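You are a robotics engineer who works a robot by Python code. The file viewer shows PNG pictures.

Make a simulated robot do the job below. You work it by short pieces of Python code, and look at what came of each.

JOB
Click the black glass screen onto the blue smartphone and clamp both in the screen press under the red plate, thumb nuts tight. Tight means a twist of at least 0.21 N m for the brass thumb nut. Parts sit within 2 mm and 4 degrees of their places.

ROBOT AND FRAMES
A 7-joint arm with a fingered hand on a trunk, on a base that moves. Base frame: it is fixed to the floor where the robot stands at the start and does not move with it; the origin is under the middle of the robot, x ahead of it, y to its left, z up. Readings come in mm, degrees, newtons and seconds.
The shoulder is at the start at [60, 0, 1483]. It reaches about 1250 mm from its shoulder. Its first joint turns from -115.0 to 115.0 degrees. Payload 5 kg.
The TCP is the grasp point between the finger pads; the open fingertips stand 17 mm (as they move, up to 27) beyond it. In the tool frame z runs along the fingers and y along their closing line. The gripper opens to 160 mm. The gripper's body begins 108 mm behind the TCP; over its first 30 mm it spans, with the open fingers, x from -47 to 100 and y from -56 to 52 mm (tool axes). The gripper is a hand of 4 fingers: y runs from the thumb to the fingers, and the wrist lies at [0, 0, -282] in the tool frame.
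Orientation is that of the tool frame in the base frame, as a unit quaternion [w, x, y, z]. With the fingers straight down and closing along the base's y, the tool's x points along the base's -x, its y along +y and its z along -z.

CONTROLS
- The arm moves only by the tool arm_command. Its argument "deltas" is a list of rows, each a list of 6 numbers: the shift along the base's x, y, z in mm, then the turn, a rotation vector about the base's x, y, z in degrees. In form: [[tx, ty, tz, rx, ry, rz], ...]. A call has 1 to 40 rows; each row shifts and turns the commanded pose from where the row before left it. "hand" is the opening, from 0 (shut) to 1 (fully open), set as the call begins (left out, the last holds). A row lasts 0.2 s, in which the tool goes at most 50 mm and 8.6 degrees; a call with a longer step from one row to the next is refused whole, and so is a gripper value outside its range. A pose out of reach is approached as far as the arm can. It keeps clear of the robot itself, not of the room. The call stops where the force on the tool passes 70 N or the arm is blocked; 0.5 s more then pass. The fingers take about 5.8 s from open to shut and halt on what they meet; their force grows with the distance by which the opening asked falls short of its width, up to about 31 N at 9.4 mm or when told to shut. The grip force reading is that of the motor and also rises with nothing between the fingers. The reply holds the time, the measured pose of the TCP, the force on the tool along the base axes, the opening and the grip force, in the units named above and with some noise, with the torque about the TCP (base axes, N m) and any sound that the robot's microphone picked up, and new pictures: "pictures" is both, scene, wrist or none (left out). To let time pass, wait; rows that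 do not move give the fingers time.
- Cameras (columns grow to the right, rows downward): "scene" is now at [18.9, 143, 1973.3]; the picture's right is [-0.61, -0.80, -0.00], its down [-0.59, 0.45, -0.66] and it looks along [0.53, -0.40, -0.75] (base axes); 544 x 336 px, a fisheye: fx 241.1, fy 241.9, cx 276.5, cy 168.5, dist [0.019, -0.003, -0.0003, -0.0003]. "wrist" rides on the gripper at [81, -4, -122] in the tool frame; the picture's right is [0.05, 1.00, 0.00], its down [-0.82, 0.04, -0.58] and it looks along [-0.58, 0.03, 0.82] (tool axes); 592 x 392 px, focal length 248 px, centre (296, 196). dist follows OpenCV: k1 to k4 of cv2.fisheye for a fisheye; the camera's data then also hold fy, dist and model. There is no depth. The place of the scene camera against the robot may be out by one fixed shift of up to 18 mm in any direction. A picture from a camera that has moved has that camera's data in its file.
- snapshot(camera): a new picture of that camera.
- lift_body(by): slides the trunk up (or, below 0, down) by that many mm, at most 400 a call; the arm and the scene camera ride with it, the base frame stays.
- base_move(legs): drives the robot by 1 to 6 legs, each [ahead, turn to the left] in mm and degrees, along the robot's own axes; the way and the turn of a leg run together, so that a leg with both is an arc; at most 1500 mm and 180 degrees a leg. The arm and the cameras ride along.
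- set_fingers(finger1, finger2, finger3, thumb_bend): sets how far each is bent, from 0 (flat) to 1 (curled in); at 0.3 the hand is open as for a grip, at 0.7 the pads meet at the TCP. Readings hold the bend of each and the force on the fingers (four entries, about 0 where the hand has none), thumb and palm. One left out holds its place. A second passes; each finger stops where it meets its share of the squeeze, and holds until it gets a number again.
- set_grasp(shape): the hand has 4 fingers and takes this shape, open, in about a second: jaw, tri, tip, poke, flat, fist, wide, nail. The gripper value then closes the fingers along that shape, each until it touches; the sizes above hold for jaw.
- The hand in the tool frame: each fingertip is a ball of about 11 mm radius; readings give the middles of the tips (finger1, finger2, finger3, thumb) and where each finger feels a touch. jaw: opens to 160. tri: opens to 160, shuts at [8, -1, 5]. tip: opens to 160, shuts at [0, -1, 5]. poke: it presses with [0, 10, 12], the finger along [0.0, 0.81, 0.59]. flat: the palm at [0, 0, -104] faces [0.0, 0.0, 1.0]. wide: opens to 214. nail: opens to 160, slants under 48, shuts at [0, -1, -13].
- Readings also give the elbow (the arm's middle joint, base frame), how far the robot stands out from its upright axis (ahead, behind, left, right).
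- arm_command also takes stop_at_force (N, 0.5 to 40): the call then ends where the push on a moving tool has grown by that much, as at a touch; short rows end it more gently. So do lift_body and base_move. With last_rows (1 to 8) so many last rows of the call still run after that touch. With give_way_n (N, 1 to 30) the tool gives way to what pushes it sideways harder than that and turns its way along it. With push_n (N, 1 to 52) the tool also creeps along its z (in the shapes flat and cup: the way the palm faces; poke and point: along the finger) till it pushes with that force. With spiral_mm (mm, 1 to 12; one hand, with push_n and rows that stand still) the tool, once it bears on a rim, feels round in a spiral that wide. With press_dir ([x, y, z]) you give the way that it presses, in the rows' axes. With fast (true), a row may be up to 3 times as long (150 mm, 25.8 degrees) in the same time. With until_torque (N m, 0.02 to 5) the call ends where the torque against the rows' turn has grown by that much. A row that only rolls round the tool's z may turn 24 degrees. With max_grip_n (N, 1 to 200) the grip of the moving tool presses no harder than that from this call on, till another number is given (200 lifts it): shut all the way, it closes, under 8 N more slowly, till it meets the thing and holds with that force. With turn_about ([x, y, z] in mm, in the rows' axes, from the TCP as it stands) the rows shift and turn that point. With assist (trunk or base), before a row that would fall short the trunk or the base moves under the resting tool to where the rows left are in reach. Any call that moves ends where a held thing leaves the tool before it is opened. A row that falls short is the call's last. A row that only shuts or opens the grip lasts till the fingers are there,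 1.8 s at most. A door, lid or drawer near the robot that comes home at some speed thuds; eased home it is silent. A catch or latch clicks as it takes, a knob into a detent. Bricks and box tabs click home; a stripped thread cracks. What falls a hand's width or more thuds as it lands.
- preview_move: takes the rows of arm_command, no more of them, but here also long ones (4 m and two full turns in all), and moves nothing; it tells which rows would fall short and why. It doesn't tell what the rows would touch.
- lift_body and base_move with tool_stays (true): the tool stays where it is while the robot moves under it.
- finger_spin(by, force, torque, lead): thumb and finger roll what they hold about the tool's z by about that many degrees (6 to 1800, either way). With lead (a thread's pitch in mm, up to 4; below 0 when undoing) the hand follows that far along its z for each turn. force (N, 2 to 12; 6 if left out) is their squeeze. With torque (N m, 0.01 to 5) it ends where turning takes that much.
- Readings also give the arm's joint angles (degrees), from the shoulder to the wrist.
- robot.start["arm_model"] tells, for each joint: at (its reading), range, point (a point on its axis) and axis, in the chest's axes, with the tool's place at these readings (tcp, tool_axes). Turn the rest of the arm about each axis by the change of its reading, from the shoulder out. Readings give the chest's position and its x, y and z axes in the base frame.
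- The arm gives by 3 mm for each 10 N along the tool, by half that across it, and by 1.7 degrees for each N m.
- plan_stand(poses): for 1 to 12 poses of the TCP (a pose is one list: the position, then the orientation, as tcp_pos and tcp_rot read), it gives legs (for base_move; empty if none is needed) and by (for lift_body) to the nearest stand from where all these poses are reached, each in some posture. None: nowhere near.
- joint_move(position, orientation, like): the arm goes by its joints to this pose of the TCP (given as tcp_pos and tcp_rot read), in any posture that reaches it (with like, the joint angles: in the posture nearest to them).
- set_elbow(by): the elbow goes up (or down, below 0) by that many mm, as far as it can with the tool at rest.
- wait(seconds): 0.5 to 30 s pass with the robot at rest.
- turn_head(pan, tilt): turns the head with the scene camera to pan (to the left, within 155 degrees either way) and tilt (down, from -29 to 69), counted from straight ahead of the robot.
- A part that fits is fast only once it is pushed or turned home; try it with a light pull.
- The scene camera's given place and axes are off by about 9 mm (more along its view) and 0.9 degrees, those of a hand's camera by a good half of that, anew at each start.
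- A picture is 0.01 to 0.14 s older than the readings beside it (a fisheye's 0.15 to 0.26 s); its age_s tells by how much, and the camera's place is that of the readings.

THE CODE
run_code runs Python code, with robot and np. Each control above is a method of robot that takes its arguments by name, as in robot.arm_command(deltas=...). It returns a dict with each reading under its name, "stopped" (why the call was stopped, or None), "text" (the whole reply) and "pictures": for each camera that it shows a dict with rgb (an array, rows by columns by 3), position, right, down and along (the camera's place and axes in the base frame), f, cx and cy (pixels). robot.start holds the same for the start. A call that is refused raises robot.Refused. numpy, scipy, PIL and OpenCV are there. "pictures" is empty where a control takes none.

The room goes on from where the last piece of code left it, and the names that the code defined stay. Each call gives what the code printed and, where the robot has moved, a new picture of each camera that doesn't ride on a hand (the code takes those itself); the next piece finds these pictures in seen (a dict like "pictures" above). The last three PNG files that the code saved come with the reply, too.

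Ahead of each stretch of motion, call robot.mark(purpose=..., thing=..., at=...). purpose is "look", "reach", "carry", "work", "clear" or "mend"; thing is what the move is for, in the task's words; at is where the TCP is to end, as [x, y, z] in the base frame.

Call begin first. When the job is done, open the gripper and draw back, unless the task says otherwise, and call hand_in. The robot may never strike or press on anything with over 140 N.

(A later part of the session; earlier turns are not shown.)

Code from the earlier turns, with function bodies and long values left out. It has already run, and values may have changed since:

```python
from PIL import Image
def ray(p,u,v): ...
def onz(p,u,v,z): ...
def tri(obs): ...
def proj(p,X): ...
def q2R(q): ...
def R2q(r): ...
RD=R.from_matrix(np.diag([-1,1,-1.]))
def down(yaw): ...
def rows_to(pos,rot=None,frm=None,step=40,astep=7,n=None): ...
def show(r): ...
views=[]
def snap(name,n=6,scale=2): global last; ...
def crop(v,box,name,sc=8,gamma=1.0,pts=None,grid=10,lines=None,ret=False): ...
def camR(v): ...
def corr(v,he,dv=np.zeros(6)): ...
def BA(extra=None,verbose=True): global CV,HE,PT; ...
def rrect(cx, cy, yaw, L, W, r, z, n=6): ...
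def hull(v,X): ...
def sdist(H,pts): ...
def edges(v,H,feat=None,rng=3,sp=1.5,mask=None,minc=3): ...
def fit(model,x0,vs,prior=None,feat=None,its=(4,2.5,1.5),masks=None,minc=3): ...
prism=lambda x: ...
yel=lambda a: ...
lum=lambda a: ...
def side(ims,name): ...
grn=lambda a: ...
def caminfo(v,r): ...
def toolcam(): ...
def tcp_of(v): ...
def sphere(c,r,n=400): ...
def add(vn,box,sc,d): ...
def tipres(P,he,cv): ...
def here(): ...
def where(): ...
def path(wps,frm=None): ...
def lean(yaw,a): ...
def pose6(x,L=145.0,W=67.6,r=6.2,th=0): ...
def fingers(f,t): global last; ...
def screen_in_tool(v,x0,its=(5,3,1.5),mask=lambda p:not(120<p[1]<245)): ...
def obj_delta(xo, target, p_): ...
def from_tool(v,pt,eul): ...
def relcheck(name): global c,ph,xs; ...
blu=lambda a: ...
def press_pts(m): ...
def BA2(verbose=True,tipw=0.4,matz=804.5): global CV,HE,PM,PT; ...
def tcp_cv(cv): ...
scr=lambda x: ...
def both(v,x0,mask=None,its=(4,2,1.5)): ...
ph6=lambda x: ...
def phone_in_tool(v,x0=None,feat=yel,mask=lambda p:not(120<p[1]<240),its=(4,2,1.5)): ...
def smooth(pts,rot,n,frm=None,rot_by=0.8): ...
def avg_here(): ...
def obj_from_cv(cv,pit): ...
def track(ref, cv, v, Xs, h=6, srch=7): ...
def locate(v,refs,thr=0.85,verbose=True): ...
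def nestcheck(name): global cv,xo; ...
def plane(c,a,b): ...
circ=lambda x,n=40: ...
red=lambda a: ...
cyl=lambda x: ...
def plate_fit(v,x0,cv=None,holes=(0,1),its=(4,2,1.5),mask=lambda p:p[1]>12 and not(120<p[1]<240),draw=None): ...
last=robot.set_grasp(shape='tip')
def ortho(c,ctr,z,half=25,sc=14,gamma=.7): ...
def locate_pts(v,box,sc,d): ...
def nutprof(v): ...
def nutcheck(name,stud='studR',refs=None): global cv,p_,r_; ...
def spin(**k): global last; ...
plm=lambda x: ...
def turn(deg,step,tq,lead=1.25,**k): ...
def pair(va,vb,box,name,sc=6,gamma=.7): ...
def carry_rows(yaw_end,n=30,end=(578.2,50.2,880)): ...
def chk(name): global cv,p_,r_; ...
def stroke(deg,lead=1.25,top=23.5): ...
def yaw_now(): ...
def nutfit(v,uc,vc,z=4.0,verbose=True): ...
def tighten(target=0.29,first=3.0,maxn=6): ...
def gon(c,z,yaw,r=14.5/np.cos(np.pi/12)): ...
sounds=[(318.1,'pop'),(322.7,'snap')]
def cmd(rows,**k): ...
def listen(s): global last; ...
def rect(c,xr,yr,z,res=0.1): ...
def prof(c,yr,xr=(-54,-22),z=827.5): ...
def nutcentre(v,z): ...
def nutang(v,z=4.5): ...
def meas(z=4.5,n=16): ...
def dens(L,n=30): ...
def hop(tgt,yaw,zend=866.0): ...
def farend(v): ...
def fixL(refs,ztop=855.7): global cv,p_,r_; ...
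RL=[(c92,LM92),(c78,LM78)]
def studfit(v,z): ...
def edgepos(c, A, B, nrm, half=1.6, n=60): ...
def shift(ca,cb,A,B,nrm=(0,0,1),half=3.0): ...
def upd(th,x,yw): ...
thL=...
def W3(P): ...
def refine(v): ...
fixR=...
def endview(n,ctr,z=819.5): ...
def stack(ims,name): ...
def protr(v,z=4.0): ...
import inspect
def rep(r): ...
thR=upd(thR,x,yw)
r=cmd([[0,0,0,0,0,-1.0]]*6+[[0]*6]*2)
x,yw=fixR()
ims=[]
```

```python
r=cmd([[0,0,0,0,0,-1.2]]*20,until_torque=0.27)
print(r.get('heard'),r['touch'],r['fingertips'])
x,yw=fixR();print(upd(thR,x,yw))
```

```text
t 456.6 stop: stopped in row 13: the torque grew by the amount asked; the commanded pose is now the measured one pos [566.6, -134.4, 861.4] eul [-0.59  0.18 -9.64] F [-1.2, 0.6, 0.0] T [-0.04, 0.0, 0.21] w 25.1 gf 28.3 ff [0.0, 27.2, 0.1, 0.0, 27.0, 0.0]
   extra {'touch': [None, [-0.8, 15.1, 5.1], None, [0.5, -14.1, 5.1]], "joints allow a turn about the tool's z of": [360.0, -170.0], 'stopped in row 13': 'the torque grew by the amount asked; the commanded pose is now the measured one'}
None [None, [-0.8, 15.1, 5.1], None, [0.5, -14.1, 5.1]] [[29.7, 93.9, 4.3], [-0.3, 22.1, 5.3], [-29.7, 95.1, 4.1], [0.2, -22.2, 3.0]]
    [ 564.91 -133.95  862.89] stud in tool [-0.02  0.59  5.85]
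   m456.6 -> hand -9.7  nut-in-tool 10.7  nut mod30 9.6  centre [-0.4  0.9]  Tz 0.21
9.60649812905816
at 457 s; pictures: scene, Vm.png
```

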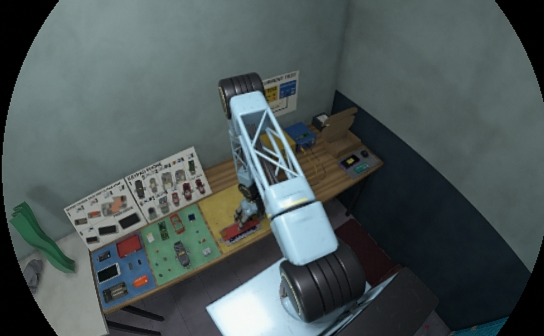

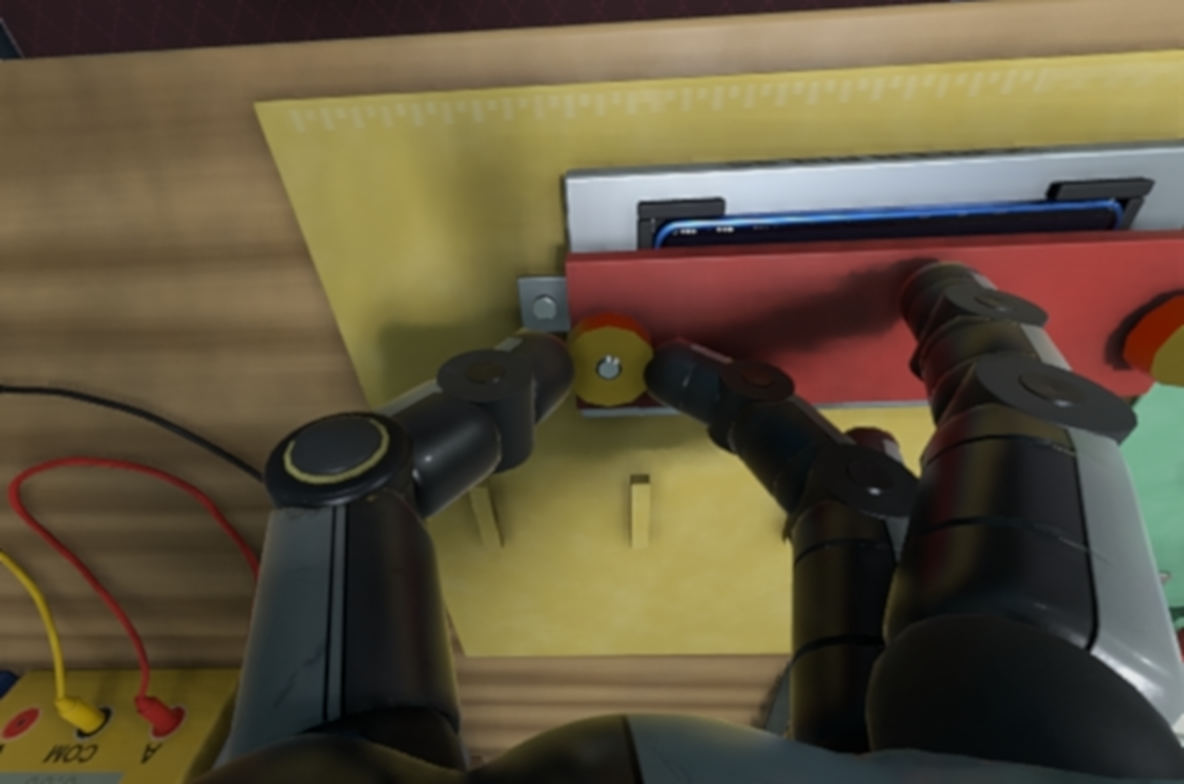

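```python
r=cmd([[-0.1,0.05,-0.35,0.1,0,-1.2]]*4)
print(r.get('heard'),r['touch'],r['fingertips'])
x,yw=fixR();print(upd(thR,x,yw))
listen(0.5);print(last['ft_torque'],last['ft_force'],last['touch'])
```

```text
t 457.7 stop: None pos [566.2, -134.4, 861.1] eul [ -0.18   0.55 -14.14] F [0.6, -3.1, 3.5] T [-0.06, -0.01, 0.36] w 25.1 gf 28.4 ff [0.0, 28.1, 0.0, 0.0, 31.0, 0.0]
   extra {'touch': [None, [-1.1, 15.7, 4.6], None, [1.0, -14.3, 5.3]], "joints allow a turn about the tool's z of": [360.0, -180.0]}
None [None, [-1.1, 15.7, 4.6], None, [1.0, -14.3, 5.3]] [[29.7, 93.9, 4.3], [-0.3, 22.1, 5.3], [-29.7, 95.1, 4.1], [0.2, -22.2, 3.0]]
    [ 564.58 -134.3   862.32] stud in tool [-0.25  0.96  5.28]
   m457.7 -> hand -14.1  nut-in-tool 7.9  nut mod30 8.0  centre [-0.6  1. ]  Tz 0.36
8.006021714033004
t 458.2 None 25.1 [0.0, 28.7, 0.0, 0.1, 30.0, 0.1]
[-0.05, 0.01, 0.36] [1.3, -1.0, 2.9] [None, [-1.3, 15.4, 4.2], None, [1.3, -13.3, 5.0]]
at 458 s; pictures: scene, Vm.png
```

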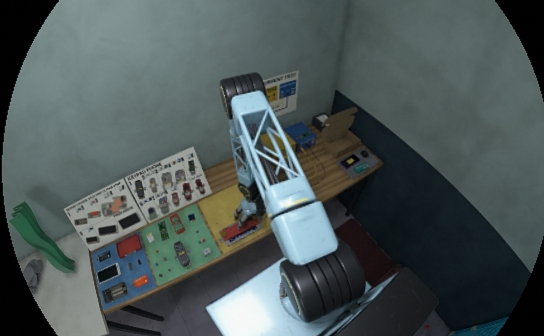

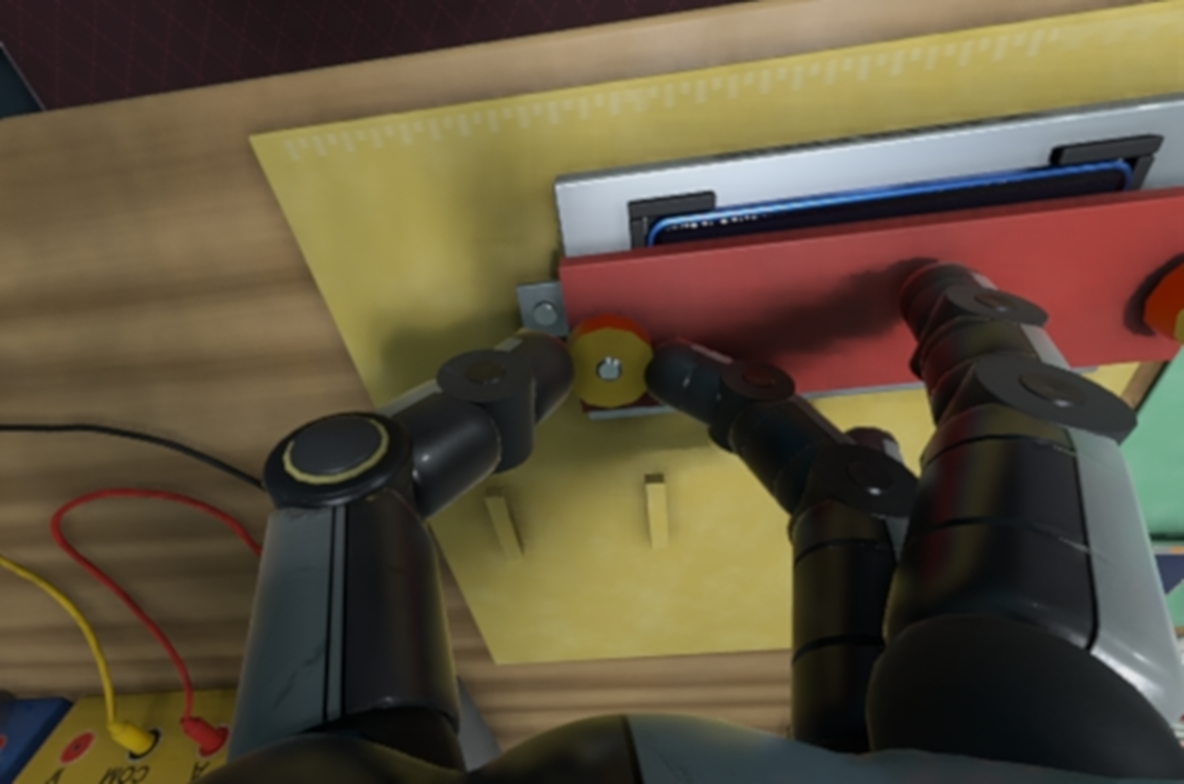

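```python
thR=upd(thR,x,yw)
robot.mark(purpose="clear",thing="right brass thumb nut",at=[566,-134,900])
r=cmd([[0,0,0.4,0,0,0],[0,0,0.8,0,0,0],[0,0,1.5,0,0,0],[0,0,5,0,0,0],[0,0,11,0,0,0],[0,0,13,0,0,0],[0,0,8,0,0,0]],hand=0.32)
print(r.get('heard'))
listen(2.0)
print(sounds[-3:])
v=snap('Vf',n=12)
```

```text
t 461.7 stop: None pos [564.4, -131.6, 898.8] eul [ -0.3    0.54 -14.71] F [-1.0, -0.3, -1.3] T [-0.01, -0.02, -0.02] w 51.7 gf 0.0 ff [0.0, 0.0, 0.0, 0.1, 0.0, 0.1]
   extra {"joints allow a turn about the tool's z of": [360.0, -160.0]}
None
t 463.7 None 51.7 [0.0, 0.0, 0.0, 0.0, 0.1, 0.0]
[(424.3, 'snap'), (427.4, 'pop'), (432.0, 'snap')]
at 464 s; pictures: scene, Vf.png
```

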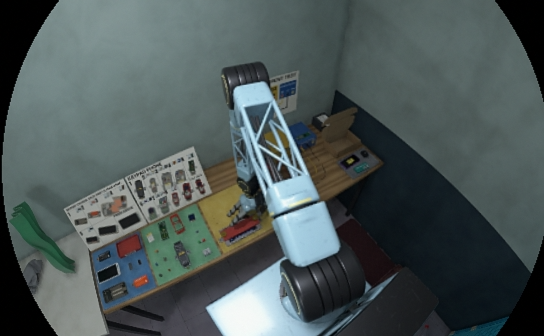

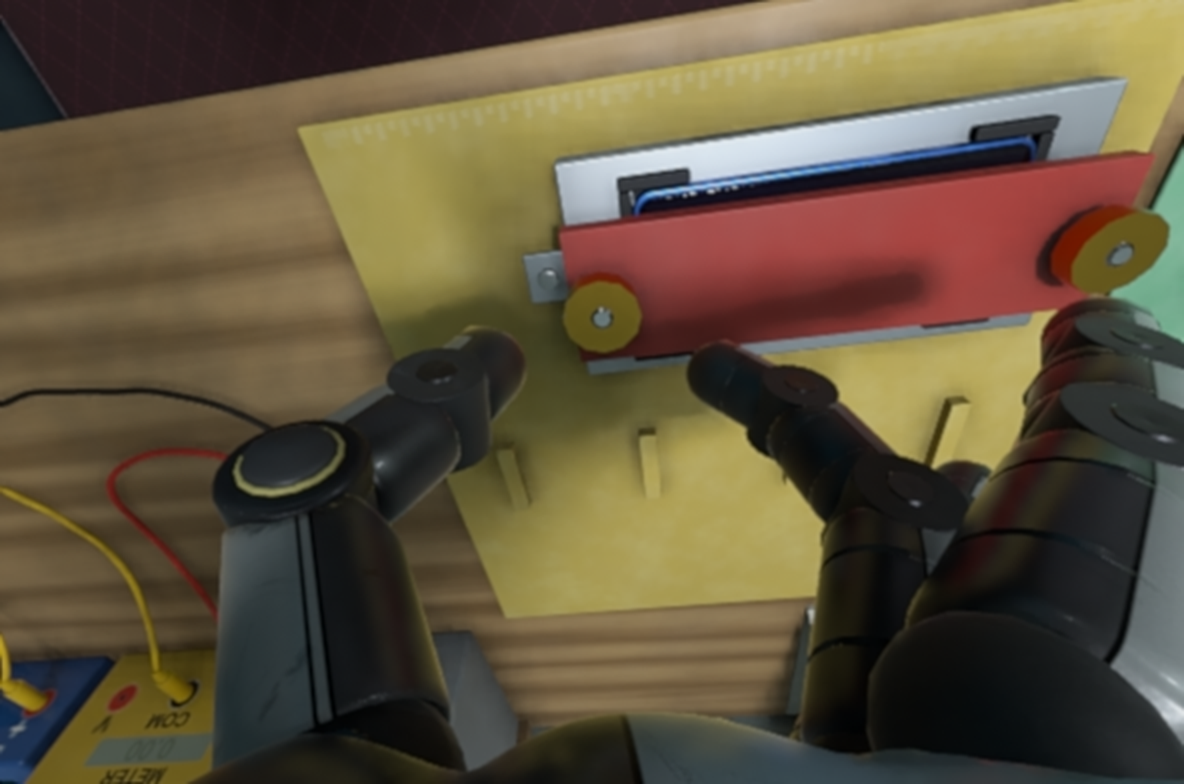

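```python
for v in views:
    if 'rd' in v and v['rd']['tcp_pos'][1]>0 and v['rd']['time']>300:
        r=v['rd'];yw=(q2R(r['tcp_rot'])*RD.inv()).as_euler('xyz',degrees=True)[2]
        print(v['name'],r['tcp_pos'],'yaw %.1f'%yw,'T',r['ft_torque'],'F',r['ft_force'],r['gripper_width'],r['finger forces'][1],r['finger forces'][4],r.get('touch'),r['fingertips'][1],r['fingertips'][3])
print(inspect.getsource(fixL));print(thL)
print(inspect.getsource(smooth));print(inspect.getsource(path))
```

```text
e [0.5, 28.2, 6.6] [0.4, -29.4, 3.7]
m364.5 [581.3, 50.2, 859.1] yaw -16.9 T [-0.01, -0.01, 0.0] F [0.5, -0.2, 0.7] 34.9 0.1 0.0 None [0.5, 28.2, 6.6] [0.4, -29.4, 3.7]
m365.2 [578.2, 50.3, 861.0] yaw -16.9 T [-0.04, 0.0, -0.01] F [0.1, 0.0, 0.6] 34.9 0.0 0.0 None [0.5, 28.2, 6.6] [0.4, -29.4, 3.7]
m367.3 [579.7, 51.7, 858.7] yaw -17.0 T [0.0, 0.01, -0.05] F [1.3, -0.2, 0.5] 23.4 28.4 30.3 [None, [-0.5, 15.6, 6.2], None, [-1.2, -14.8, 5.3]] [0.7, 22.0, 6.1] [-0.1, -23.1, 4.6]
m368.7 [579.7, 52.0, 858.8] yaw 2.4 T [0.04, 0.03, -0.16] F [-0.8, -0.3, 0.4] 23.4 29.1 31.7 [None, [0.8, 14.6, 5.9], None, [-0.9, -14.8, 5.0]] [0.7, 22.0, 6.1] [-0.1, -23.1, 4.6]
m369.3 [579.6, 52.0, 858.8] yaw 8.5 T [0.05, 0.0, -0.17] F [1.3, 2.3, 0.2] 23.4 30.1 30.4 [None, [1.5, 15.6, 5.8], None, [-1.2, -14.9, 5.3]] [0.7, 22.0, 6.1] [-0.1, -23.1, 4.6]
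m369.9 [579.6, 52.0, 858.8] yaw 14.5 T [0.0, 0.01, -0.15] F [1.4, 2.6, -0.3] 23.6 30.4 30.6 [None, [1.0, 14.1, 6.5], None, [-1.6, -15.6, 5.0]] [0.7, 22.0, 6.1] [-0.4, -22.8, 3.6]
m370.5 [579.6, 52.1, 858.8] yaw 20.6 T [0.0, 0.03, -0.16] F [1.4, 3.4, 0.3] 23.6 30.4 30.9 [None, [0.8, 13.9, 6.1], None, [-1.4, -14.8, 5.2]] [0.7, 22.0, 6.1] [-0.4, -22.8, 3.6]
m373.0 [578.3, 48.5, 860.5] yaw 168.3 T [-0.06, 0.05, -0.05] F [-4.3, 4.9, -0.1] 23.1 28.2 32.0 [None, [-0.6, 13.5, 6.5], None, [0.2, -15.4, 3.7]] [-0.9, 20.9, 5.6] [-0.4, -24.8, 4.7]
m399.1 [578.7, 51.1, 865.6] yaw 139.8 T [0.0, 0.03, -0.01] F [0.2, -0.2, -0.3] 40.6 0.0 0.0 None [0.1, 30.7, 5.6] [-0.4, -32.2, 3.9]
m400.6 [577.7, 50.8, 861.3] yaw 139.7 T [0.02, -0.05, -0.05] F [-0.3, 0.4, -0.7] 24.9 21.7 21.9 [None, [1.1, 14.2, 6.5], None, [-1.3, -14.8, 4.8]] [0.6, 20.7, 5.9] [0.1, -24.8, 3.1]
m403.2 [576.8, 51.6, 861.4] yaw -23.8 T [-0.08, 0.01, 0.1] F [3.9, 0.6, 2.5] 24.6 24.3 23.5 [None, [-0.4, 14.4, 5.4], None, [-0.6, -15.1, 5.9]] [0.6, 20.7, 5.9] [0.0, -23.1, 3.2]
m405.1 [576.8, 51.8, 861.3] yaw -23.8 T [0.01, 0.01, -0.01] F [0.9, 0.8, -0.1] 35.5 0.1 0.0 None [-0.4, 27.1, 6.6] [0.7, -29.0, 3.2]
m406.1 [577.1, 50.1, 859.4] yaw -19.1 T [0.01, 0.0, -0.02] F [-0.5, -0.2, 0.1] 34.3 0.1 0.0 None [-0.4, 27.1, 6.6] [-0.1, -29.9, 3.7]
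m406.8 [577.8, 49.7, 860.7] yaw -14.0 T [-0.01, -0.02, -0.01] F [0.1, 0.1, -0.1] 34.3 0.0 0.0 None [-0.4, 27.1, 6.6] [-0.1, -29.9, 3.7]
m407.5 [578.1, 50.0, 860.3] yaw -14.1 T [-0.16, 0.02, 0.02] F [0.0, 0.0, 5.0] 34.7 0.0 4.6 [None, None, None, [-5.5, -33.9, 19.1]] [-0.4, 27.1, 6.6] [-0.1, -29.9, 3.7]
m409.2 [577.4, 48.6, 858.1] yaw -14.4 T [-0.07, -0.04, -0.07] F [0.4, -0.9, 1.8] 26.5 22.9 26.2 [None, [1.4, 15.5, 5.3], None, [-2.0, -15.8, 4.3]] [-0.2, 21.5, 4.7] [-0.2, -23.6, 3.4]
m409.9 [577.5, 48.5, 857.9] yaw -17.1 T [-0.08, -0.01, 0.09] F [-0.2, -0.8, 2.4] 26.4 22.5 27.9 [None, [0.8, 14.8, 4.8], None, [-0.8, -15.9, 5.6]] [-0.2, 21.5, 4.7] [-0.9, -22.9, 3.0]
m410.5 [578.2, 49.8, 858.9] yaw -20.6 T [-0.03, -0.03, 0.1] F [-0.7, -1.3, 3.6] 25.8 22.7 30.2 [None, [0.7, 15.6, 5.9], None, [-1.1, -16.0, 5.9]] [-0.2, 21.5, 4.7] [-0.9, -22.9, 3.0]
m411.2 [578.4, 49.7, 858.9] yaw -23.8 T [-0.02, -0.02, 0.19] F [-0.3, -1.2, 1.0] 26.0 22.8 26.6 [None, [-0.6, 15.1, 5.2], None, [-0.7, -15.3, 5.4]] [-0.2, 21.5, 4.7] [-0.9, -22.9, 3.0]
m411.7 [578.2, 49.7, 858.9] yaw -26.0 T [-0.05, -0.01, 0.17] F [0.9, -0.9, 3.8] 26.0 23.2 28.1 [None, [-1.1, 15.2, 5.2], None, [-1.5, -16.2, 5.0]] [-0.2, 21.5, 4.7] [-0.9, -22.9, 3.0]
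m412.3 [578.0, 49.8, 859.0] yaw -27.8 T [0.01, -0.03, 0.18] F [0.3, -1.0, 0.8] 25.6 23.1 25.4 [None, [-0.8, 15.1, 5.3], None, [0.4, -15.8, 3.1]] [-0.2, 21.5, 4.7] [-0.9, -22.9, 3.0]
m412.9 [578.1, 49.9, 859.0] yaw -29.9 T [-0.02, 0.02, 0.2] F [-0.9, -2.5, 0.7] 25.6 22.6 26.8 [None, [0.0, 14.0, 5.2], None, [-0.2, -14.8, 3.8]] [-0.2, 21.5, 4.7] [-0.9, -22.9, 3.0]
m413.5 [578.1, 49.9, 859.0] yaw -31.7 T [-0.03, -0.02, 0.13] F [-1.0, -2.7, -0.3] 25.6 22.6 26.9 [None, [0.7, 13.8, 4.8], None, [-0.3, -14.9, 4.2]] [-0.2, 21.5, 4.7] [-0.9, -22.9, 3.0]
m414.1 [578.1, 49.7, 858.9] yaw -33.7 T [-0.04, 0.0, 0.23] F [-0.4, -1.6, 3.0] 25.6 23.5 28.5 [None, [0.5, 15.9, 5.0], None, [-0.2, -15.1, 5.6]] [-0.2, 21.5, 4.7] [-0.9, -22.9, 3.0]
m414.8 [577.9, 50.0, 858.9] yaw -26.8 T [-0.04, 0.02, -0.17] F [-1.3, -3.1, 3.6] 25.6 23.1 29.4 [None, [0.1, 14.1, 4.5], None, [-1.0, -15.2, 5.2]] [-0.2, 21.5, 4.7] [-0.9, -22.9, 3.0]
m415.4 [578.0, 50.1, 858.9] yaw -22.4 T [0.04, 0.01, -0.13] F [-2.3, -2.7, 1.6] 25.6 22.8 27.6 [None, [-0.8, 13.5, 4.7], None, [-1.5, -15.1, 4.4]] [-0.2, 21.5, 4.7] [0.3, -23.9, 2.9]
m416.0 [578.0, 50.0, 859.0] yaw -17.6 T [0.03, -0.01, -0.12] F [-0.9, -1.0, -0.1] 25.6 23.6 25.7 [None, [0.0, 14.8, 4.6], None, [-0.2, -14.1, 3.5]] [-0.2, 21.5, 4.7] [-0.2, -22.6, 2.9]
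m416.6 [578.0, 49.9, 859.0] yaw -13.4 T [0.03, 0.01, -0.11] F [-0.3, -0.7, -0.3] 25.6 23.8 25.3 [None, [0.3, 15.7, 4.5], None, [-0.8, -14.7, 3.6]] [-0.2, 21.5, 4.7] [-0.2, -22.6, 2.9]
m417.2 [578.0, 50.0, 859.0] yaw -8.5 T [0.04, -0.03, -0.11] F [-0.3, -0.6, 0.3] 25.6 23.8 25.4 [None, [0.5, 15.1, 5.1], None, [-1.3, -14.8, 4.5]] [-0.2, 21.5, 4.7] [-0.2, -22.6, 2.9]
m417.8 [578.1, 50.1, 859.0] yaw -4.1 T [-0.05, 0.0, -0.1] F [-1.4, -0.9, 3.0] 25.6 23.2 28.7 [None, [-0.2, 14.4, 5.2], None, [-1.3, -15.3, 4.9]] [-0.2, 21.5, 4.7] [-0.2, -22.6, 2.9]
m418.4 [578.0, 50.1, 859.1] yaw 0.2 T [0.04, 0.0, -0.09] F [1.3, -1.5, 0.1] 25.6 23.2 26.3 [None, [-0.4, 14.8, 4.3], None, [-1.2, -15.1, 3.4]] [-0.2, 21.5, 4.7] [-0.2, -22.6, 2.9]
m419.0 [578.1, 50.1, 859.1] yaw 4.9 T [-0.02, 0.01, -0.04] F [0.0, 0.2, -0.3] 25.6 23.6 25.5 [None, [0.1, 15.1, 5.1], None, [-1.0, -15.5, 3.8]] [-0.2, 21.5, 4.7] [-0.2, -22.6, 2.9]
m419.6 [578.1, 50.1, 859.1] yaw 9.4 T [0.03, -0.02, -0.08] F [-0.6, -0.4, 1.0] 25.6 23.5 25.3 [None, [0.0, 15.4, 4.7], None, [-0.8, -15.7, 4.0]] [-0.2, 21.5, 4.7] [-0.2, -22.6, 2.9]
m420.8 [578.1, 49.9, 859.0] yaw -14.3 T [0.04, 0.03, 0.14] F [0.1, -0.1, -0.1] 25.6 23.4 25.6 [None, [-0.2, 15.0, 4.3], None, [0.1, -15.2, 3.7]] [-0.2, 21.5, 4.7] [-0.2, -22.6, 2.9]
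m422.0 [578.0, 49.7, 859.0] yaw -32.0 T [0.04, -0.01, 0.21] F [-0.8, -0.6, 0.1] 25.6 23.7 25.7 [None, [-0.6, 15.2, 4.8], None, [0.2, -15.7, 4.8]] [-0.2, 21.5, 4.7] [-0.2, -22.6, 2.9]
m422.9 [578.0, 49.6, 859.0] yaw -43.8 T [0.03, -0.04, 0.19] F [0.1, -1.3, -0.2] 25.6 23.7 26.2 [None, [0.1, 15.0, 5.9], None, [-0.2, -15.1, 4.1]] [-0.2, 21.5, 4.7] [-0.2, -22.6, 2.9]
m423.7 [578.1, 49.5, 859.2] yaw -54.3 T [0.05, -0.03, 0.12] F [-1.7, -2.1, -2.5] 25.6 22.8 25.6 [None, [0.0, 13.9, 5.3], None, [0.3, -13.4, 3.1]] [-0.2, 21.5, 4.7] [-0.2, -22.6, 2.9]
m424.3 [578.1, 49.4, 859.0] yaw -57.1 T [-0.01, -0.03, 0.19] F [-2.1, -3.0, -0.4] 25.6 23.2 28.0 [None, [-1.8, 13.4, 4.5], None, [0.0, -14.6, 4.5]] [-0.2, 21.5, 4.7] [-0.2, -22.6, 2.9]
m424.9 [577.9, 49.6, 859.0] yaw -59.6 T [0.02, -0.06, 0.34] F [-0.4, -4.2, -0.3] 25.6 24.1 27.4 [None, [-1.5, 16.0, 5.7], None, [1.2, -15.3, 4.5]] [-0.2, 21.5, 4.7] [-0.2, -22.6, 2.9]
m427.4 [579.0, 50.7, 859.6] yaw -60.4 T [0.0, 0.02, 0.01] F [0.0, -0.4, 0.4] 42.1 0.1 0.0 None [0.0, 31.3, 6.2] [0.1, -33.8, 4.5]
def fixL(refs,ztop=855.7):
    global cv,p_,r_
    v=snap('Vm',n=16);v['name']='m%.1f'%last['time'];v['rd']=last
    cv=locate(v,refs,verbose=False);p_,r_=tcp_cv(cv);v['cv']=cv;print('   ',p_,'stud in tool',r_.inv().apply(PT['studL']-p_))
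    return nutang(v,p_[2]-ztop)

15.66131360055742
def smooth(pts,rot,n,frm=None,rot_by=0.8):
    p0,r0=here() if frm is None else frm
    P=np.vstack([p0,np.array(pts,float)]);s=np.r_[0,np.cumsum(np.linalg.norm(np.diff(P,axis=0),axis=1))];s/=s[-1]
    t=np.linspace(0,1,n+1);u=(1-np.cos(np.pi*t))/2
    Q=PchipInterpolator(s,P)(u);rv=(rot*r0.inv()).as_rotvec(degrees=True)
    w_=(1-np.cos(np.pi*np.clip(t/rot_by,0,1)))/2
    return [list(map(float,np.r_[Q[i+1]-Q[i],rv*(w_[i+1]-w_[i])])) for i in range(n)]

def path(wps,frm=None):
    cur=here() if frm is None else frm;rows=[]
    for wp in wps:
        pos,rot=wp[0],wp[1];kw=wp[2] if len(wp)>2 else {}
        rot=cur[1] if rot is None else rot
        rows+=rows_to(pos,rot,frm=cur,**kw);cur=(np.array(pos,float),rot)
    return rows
at 464 s; pictures: none, as the robot has not moved
```

```python
robot.mark(purpose="reach",thing="left brass thumb nut",at=[577.9,50.0,861.3])
pc=np.array([566.0,-133.9,899.5]);rc=q2R(last['tcp_rot'])
n=11
t=np.linspace(0,1,n+1)
u=(1-np.cos(np.pi*np.clip(t/0.74,0,1)))/2
w=(1-np.cos(np.pi*np.clip((t-0.42)/0.58,0,1)))/2
Q=np.c_[pc[0]+(577.9-pc[0])*u,pc[1]+(50.0-pc[1])*u,pc[2]+(870-pc[2])*w]
rv=(down(-14)*rc.inv()).as_rotvec(degrees=True)
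print(Q.round(1),rv)
rows=[list(map(float,np.r_[Q[i+1]-Q[i],rv*(u[i+1]-u[i])])) for i in range(n)]
r=cmd(rows,hand=0.32)
print(r.get('heard'))
x,yw=fixL(RL);print(upd(thL,x,yw),avg_here()[0])
```

```text
[[ 566.  -133.9  899.5]
 [ 566.4 -127.1  899.5]
 [ 567.7 -107.8  899.5]
 [ 569.6  -78.9  899.5]
 [ 571.8  -44.4  899.5]
 [ 574.    -9.7  899.2]
 [ 576.    20.4  896.2]
 [ 577.3   41.2  890.5]
 [ 577.9   49.9  883.4]
 [ 577.9   50.   876.6]
 [ 577.9   50.   871.8]
 [ 577.9   50.   870. ]] [ 0.16 -0.6   0.7 ]
t 466.2 stop: None pos [579.1, 50.1, 869.7] eul [  0.23   0.03 -14.36] F [0.9, 0.4, -0.1] T [0.0, 0.04, 0.01] w 51.7 gf 0.0 ff [0.0, 0.1, 0.0, 0.1, 0.1, 0.0]
   extra {"joints allow a turn about the tool's z of": [340.0, -200.0]}
None
    [577.56  50.35 870.34] stud in tool [-0.28 -0.07 13.31]
   m466.2 -> hand -14.3  nut-in-tool -0.5  nut mod30 16.2  centre [-0.8  0. ]  Tz 0.01
16.207265214063483 [578.15  50.24 870.05]
at 466 s; pictures: scene, Vm.png
```

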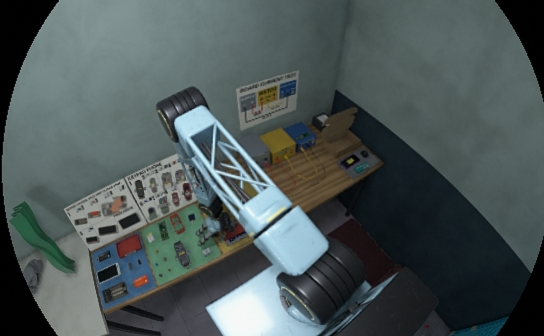

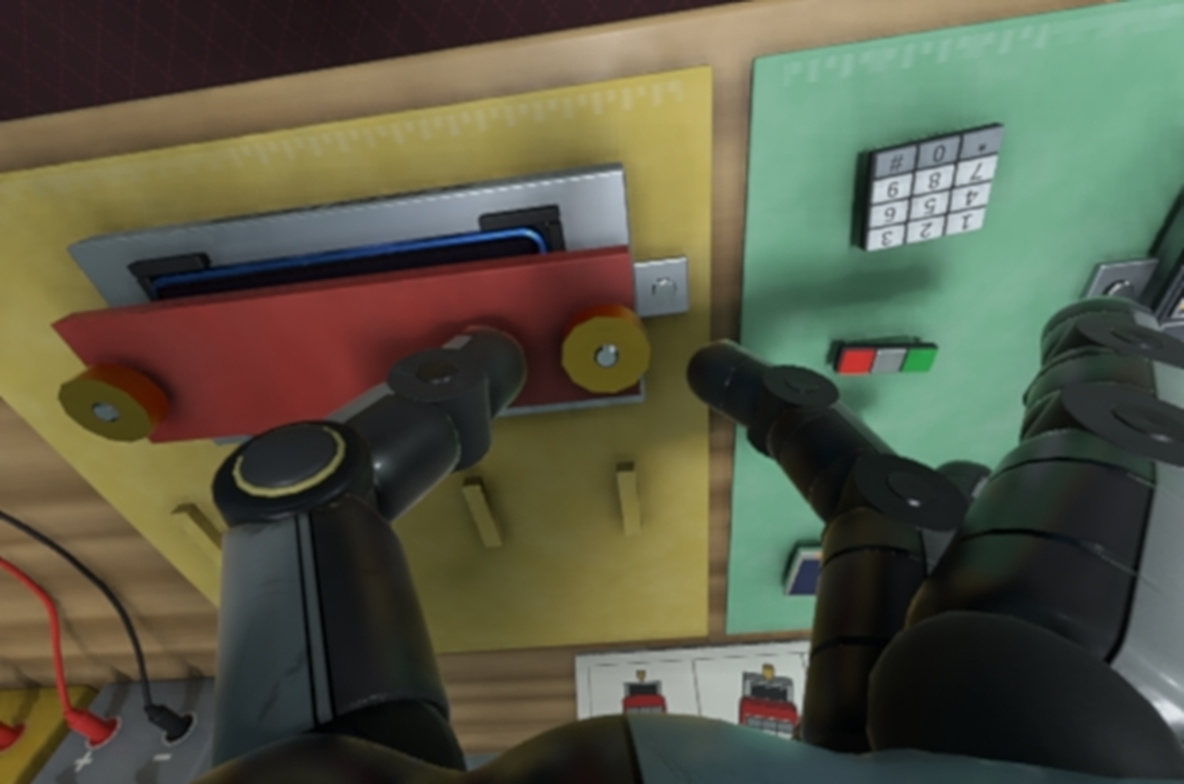

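```python
r=cmd([[0,0,-2.0,0,0,0],[0,0,-3.2,0,0,0],[0,0,-2.3,0,0,0],[0,0,-1.1,0,0,0]],hand=0.23)
print(r.get('heard'),avg_here()[0])
if 860.0<r['tcp_pos'][2]<861.9 and np.linalg.norm(np.array(r['tcp_pos'][:2])-[578.5,50.0])<1.6:
    r=cmd([[0,0,-0.2,0,0,0],[0,0,-0.2,0,0,0],[0]*6],hand=0,max_grip_n=28)
    print(r.get('heard'))
x,yw=fixL(RL)
```

```text
t 467.5 stop: None pos [578.1, 50.5, 860.6] eul [  0.23   0.03 -14.36] F [-0.2, 0.5, -0.5] T [-0.02, 0.03, -0.01] w 36.9 gf 0.0 ff [0.0, 0.0, 0.1, 0.0, 0.0, 0.1]
   extra {"joints allow a turn about the tool's z of": [350.0, -210.0]}
None [578.07  49.84 860.71]
t 469.2 stop: None pos [578.1, 50.2, 860.3] eul [  0.24  -0.08 -14.48] F [0.5, -0.1, -0.5] T [0.01, 0.01, -0.02] w 23.7 gf 28.0 ff [0.1, 25.0, 0.0, 0.0, 25.2, 0.0]
   extra {'touch': [None, [0.6, 15.2, 5.7], None, [0.2, -13.3, 4.7]], "joints allow a turn about the tool's z of": [350.0, -200.0]}
None
    [577.64  49.73 860.7 ] stud in tool [-0.06  0.52  3.67]
   m469.2 -> hand -14.5  nut-in-tool -1.0  nut mod30 16.5  centre [-0.5  0.6]  Tz -0.02
at 469 s; pictures: scene, Vm.png
```

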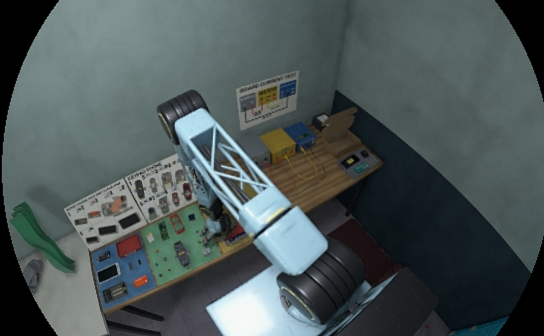

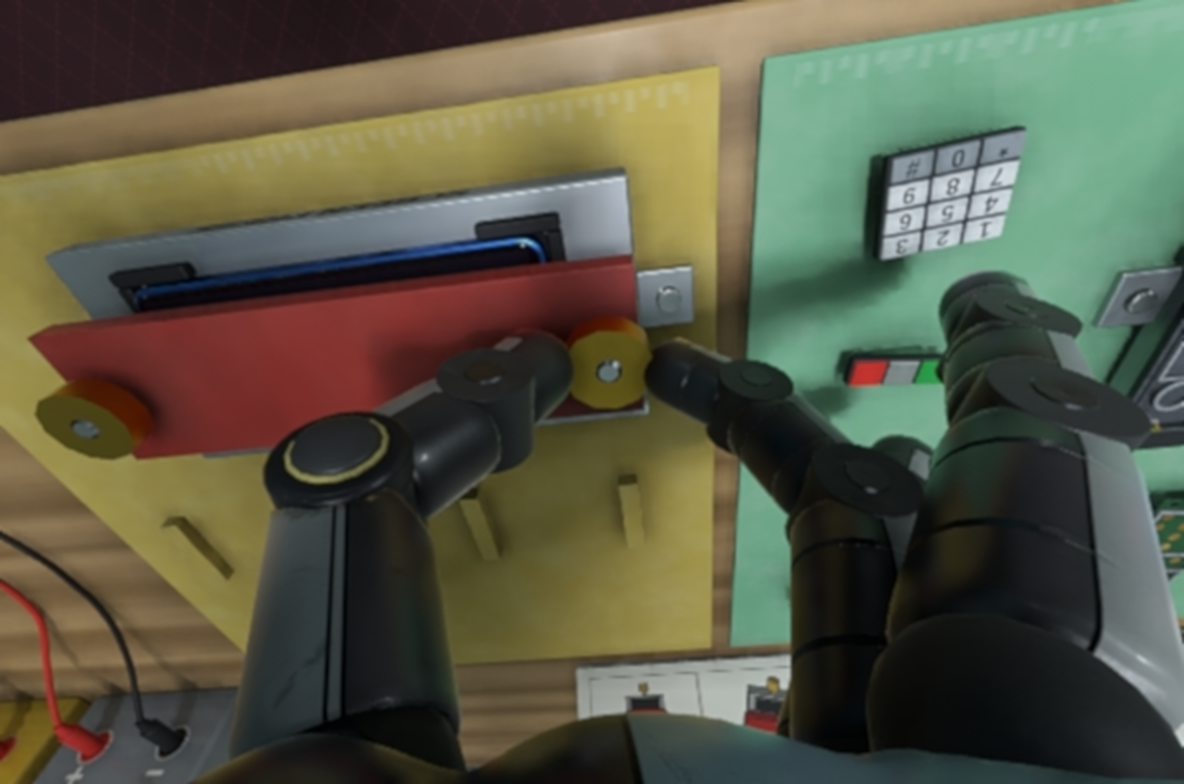

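```python
robot.mark(purpose="work",thing="left brass thumb nut",at=[578.1,50.2,860.3])
r=cmd([[0,0,0,0,0,-1.2]]*22,until_torque=0.33)
print(r.get('heard'),r['touch'])
x,yw=fixL(RL);print(upd(thL,x,yw))
listen(0.5);print(last['ft_torque'],last['ft_force'],last['touch'])
```

```text
t 473.3 stop: stopped in row 10: the torque grew by the amount asked; the commanded pose is now the measured one pos [577.9, 50.2, 860.7] eul [ -0.02   0.11 -24.13] F [0.4, 0.6, 1.0] T [-0.04, 0.0, 0.34] w 23.8 gf 27.9 ff [0.0, 27.8, 0.1, 0.0, 27.2, 0.1]
   extra {'touch': [None, [-1.2, 14.7, 5.9], None, [1.5, -13.8, 4.8]], "joints allow a turn about the tool's z of": [330.0, -210.0], 'stopped in row 10': 'the torque grew by the amount asked; the commanded pose is now the measured one'}
None [None, [-1.2, 14.7, 5.9], None, [1.5, -13.8, 4.8]]
    [577.71  49.71 860.83] stud in tool [0.09 0.52 3.8 ]
   m473.3 -> hand -24.0  nut-in-tool -9.4  nut mod30 15.4  centre [-0.4  0.6]  Tz 0.34
15.355985623106776
t 473.9 None 23.8 [0.0, 27.7, 0.1, 0.0, 27.2, 0.0]
[0.0, -0.01, 0.33] [0.3, 1.2, 0.4] [None, [-1.1, 15.5, 5.7], None, [1.4, -14.3, 4.7]]
at 474 s; pictures: scene, Vm.png
```

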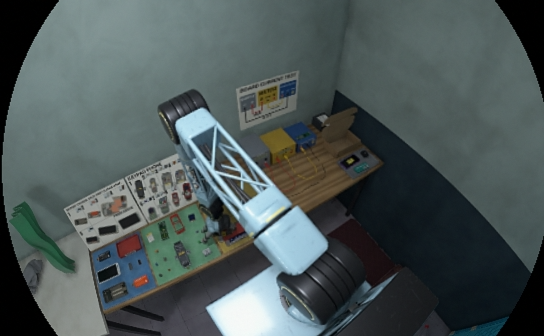

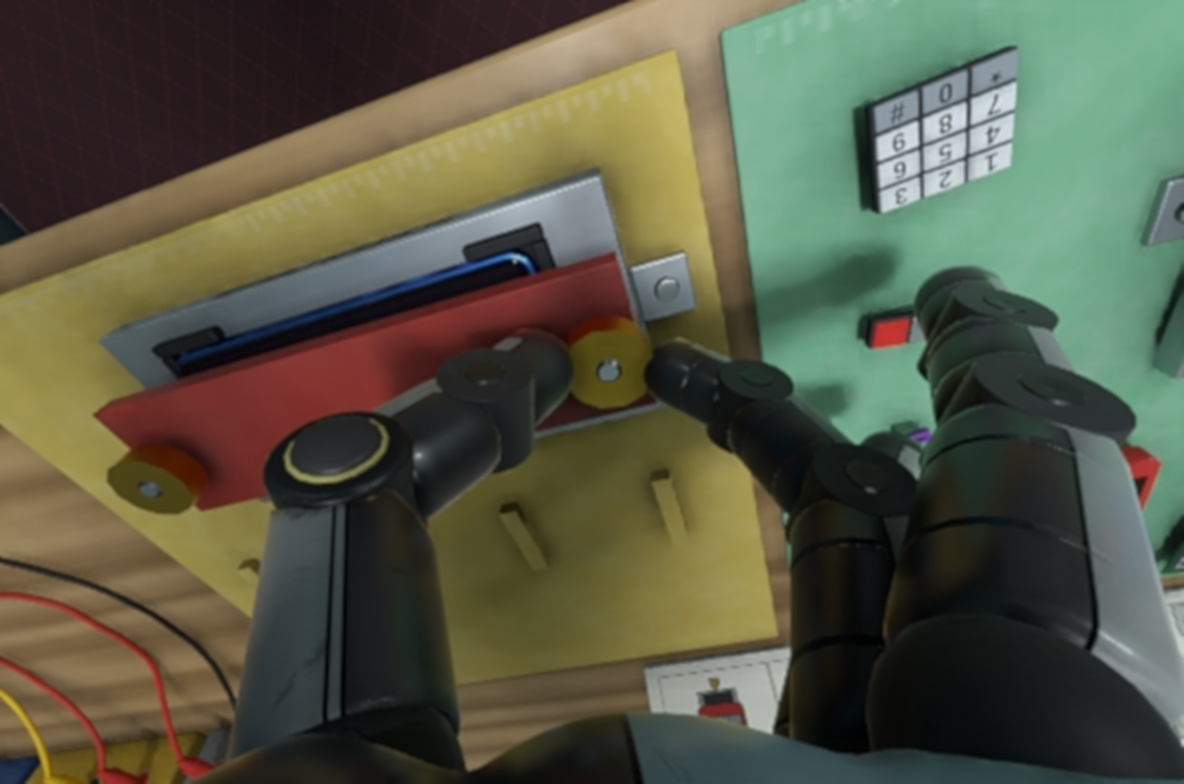

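```python
robot.mark(purpose="clear",thing="left brass thumb nut",at=[540,-30,1000])
dz=np.array([0.5,1.2,3,8,16,22,25,24,20,13,6.6])
S=np.array([0,0,0,0,0,1,5,9,10,7,2.5]);S=S/S.sum()
rows=[[float(-38*S[i]),float(-80*S[i]),float(dz[i]),0,0,float(20*S[i])] for i in range(len(dz))]
r=cmd(rows,hand=1.0)
print(r.get('heard'))
listen(3.0)
print(sounds[-3:]);print(last['tcp_pos'],last['gripper_width'])
v=snap('Vf',n=16,scale=3)
```

```text
t 479.1 stop: None pos [541.0, -29.9, 1001.1] eul [ 0.    0.   -4.36] F [-0.3, -0.5, -0.2] T [0.03, -0.04, 0.0] w 159.1 gf 0.1 ff [0.1, 0.1, 0.1, 0.0, 0.0, 0.0]
   extra {"joints allow a turn about the tool's z of": [340.0, -160.0]}
None
t 482.1 None 159.1 [0.0, 0.0, 0.0, 0.0, 0.0, 0.1]
[(424.3, 'snap'), (427.4, 'pop'), (432.0, 'snap')]
[541.1, -29.8, 1001.0] 159.1
at 482 s; pictures: scene, Vf.png
```

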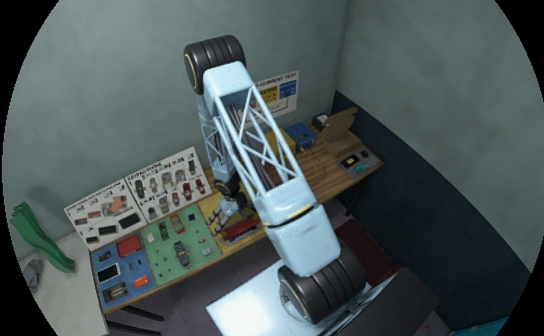

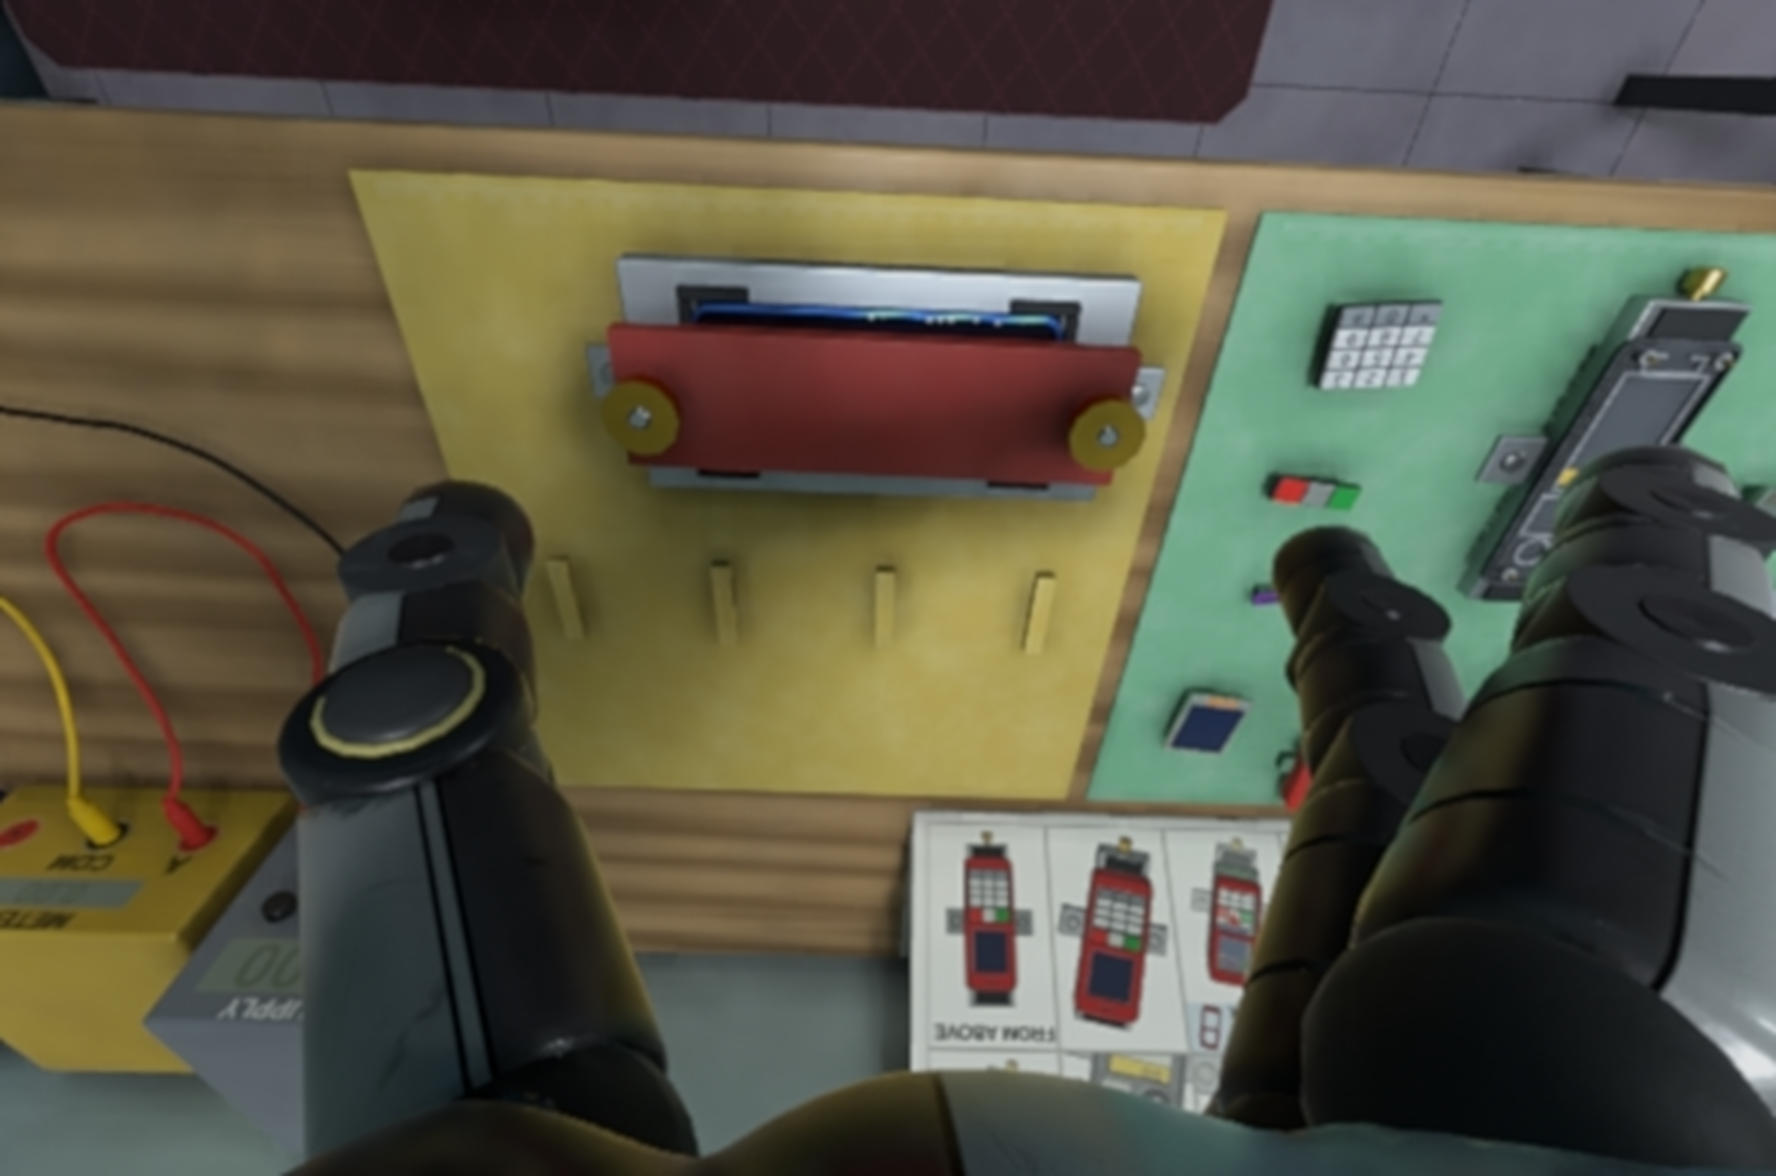

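```python
a=v['rgb'][75:175,185:395]
Image.fromarray((a*1.3).clip(0,255).astype(np.uint8)).resize((1680,800),Image.BICUBIC).save('z.png')
rs=[robot.snapshot(camera='scene') for i in range(8)]
print([r.get('heard') for r in rs])
s1=dict(rs[0]['pictures']['scene']);s1['rgb']=np.mean([r['pictures']['scene']['rgb'].astype(float) for r in rs],0)
s0=robot.start['pictures']['scene']
import cv2
def ortho(c,z=812):
    X,Y=np.meshgrid(np.arange(950,380,-1.0),np.arange(750,-950,-1.0),indexing='ij')
    P=np.stack([X,Y,np.full_like(X,z)],-1)-np.array(c['position'])
    q=np.stack([P@np.array(c['right']),P@np.array(c['down']),P@np.array(c['along'])],-1)
    rr=np.hypot(q[...,0],q[...,1]);th=np.arctan2(rr,q[...,2]);k=[0.019,-0.003,-0.0003,-0.0003]
    td=th*(1+k[0]*th**2+k[1]*th**4+k[2]*th**6+k[3]*th**8)
    u=241.1*td*q[...,0]/rr+276.5;w=241.9*td*q[...,1]/rr+168.5
    return cv2.remap(np.array(c['rgb']).astype(np.float32),u.astype(np.float32),w.astype(np.float32),cv2.INTER_CUBIC)
Image.fromarray((np.vstack([ortho(s0),ortho(s1)])*1.25).clip(0,255).astype(np.uint8)).save('cmp.png')
```

```text
[None, None, None, None, None, None, None, None]
at 482 s; pictures: z.png, cmp.png
```

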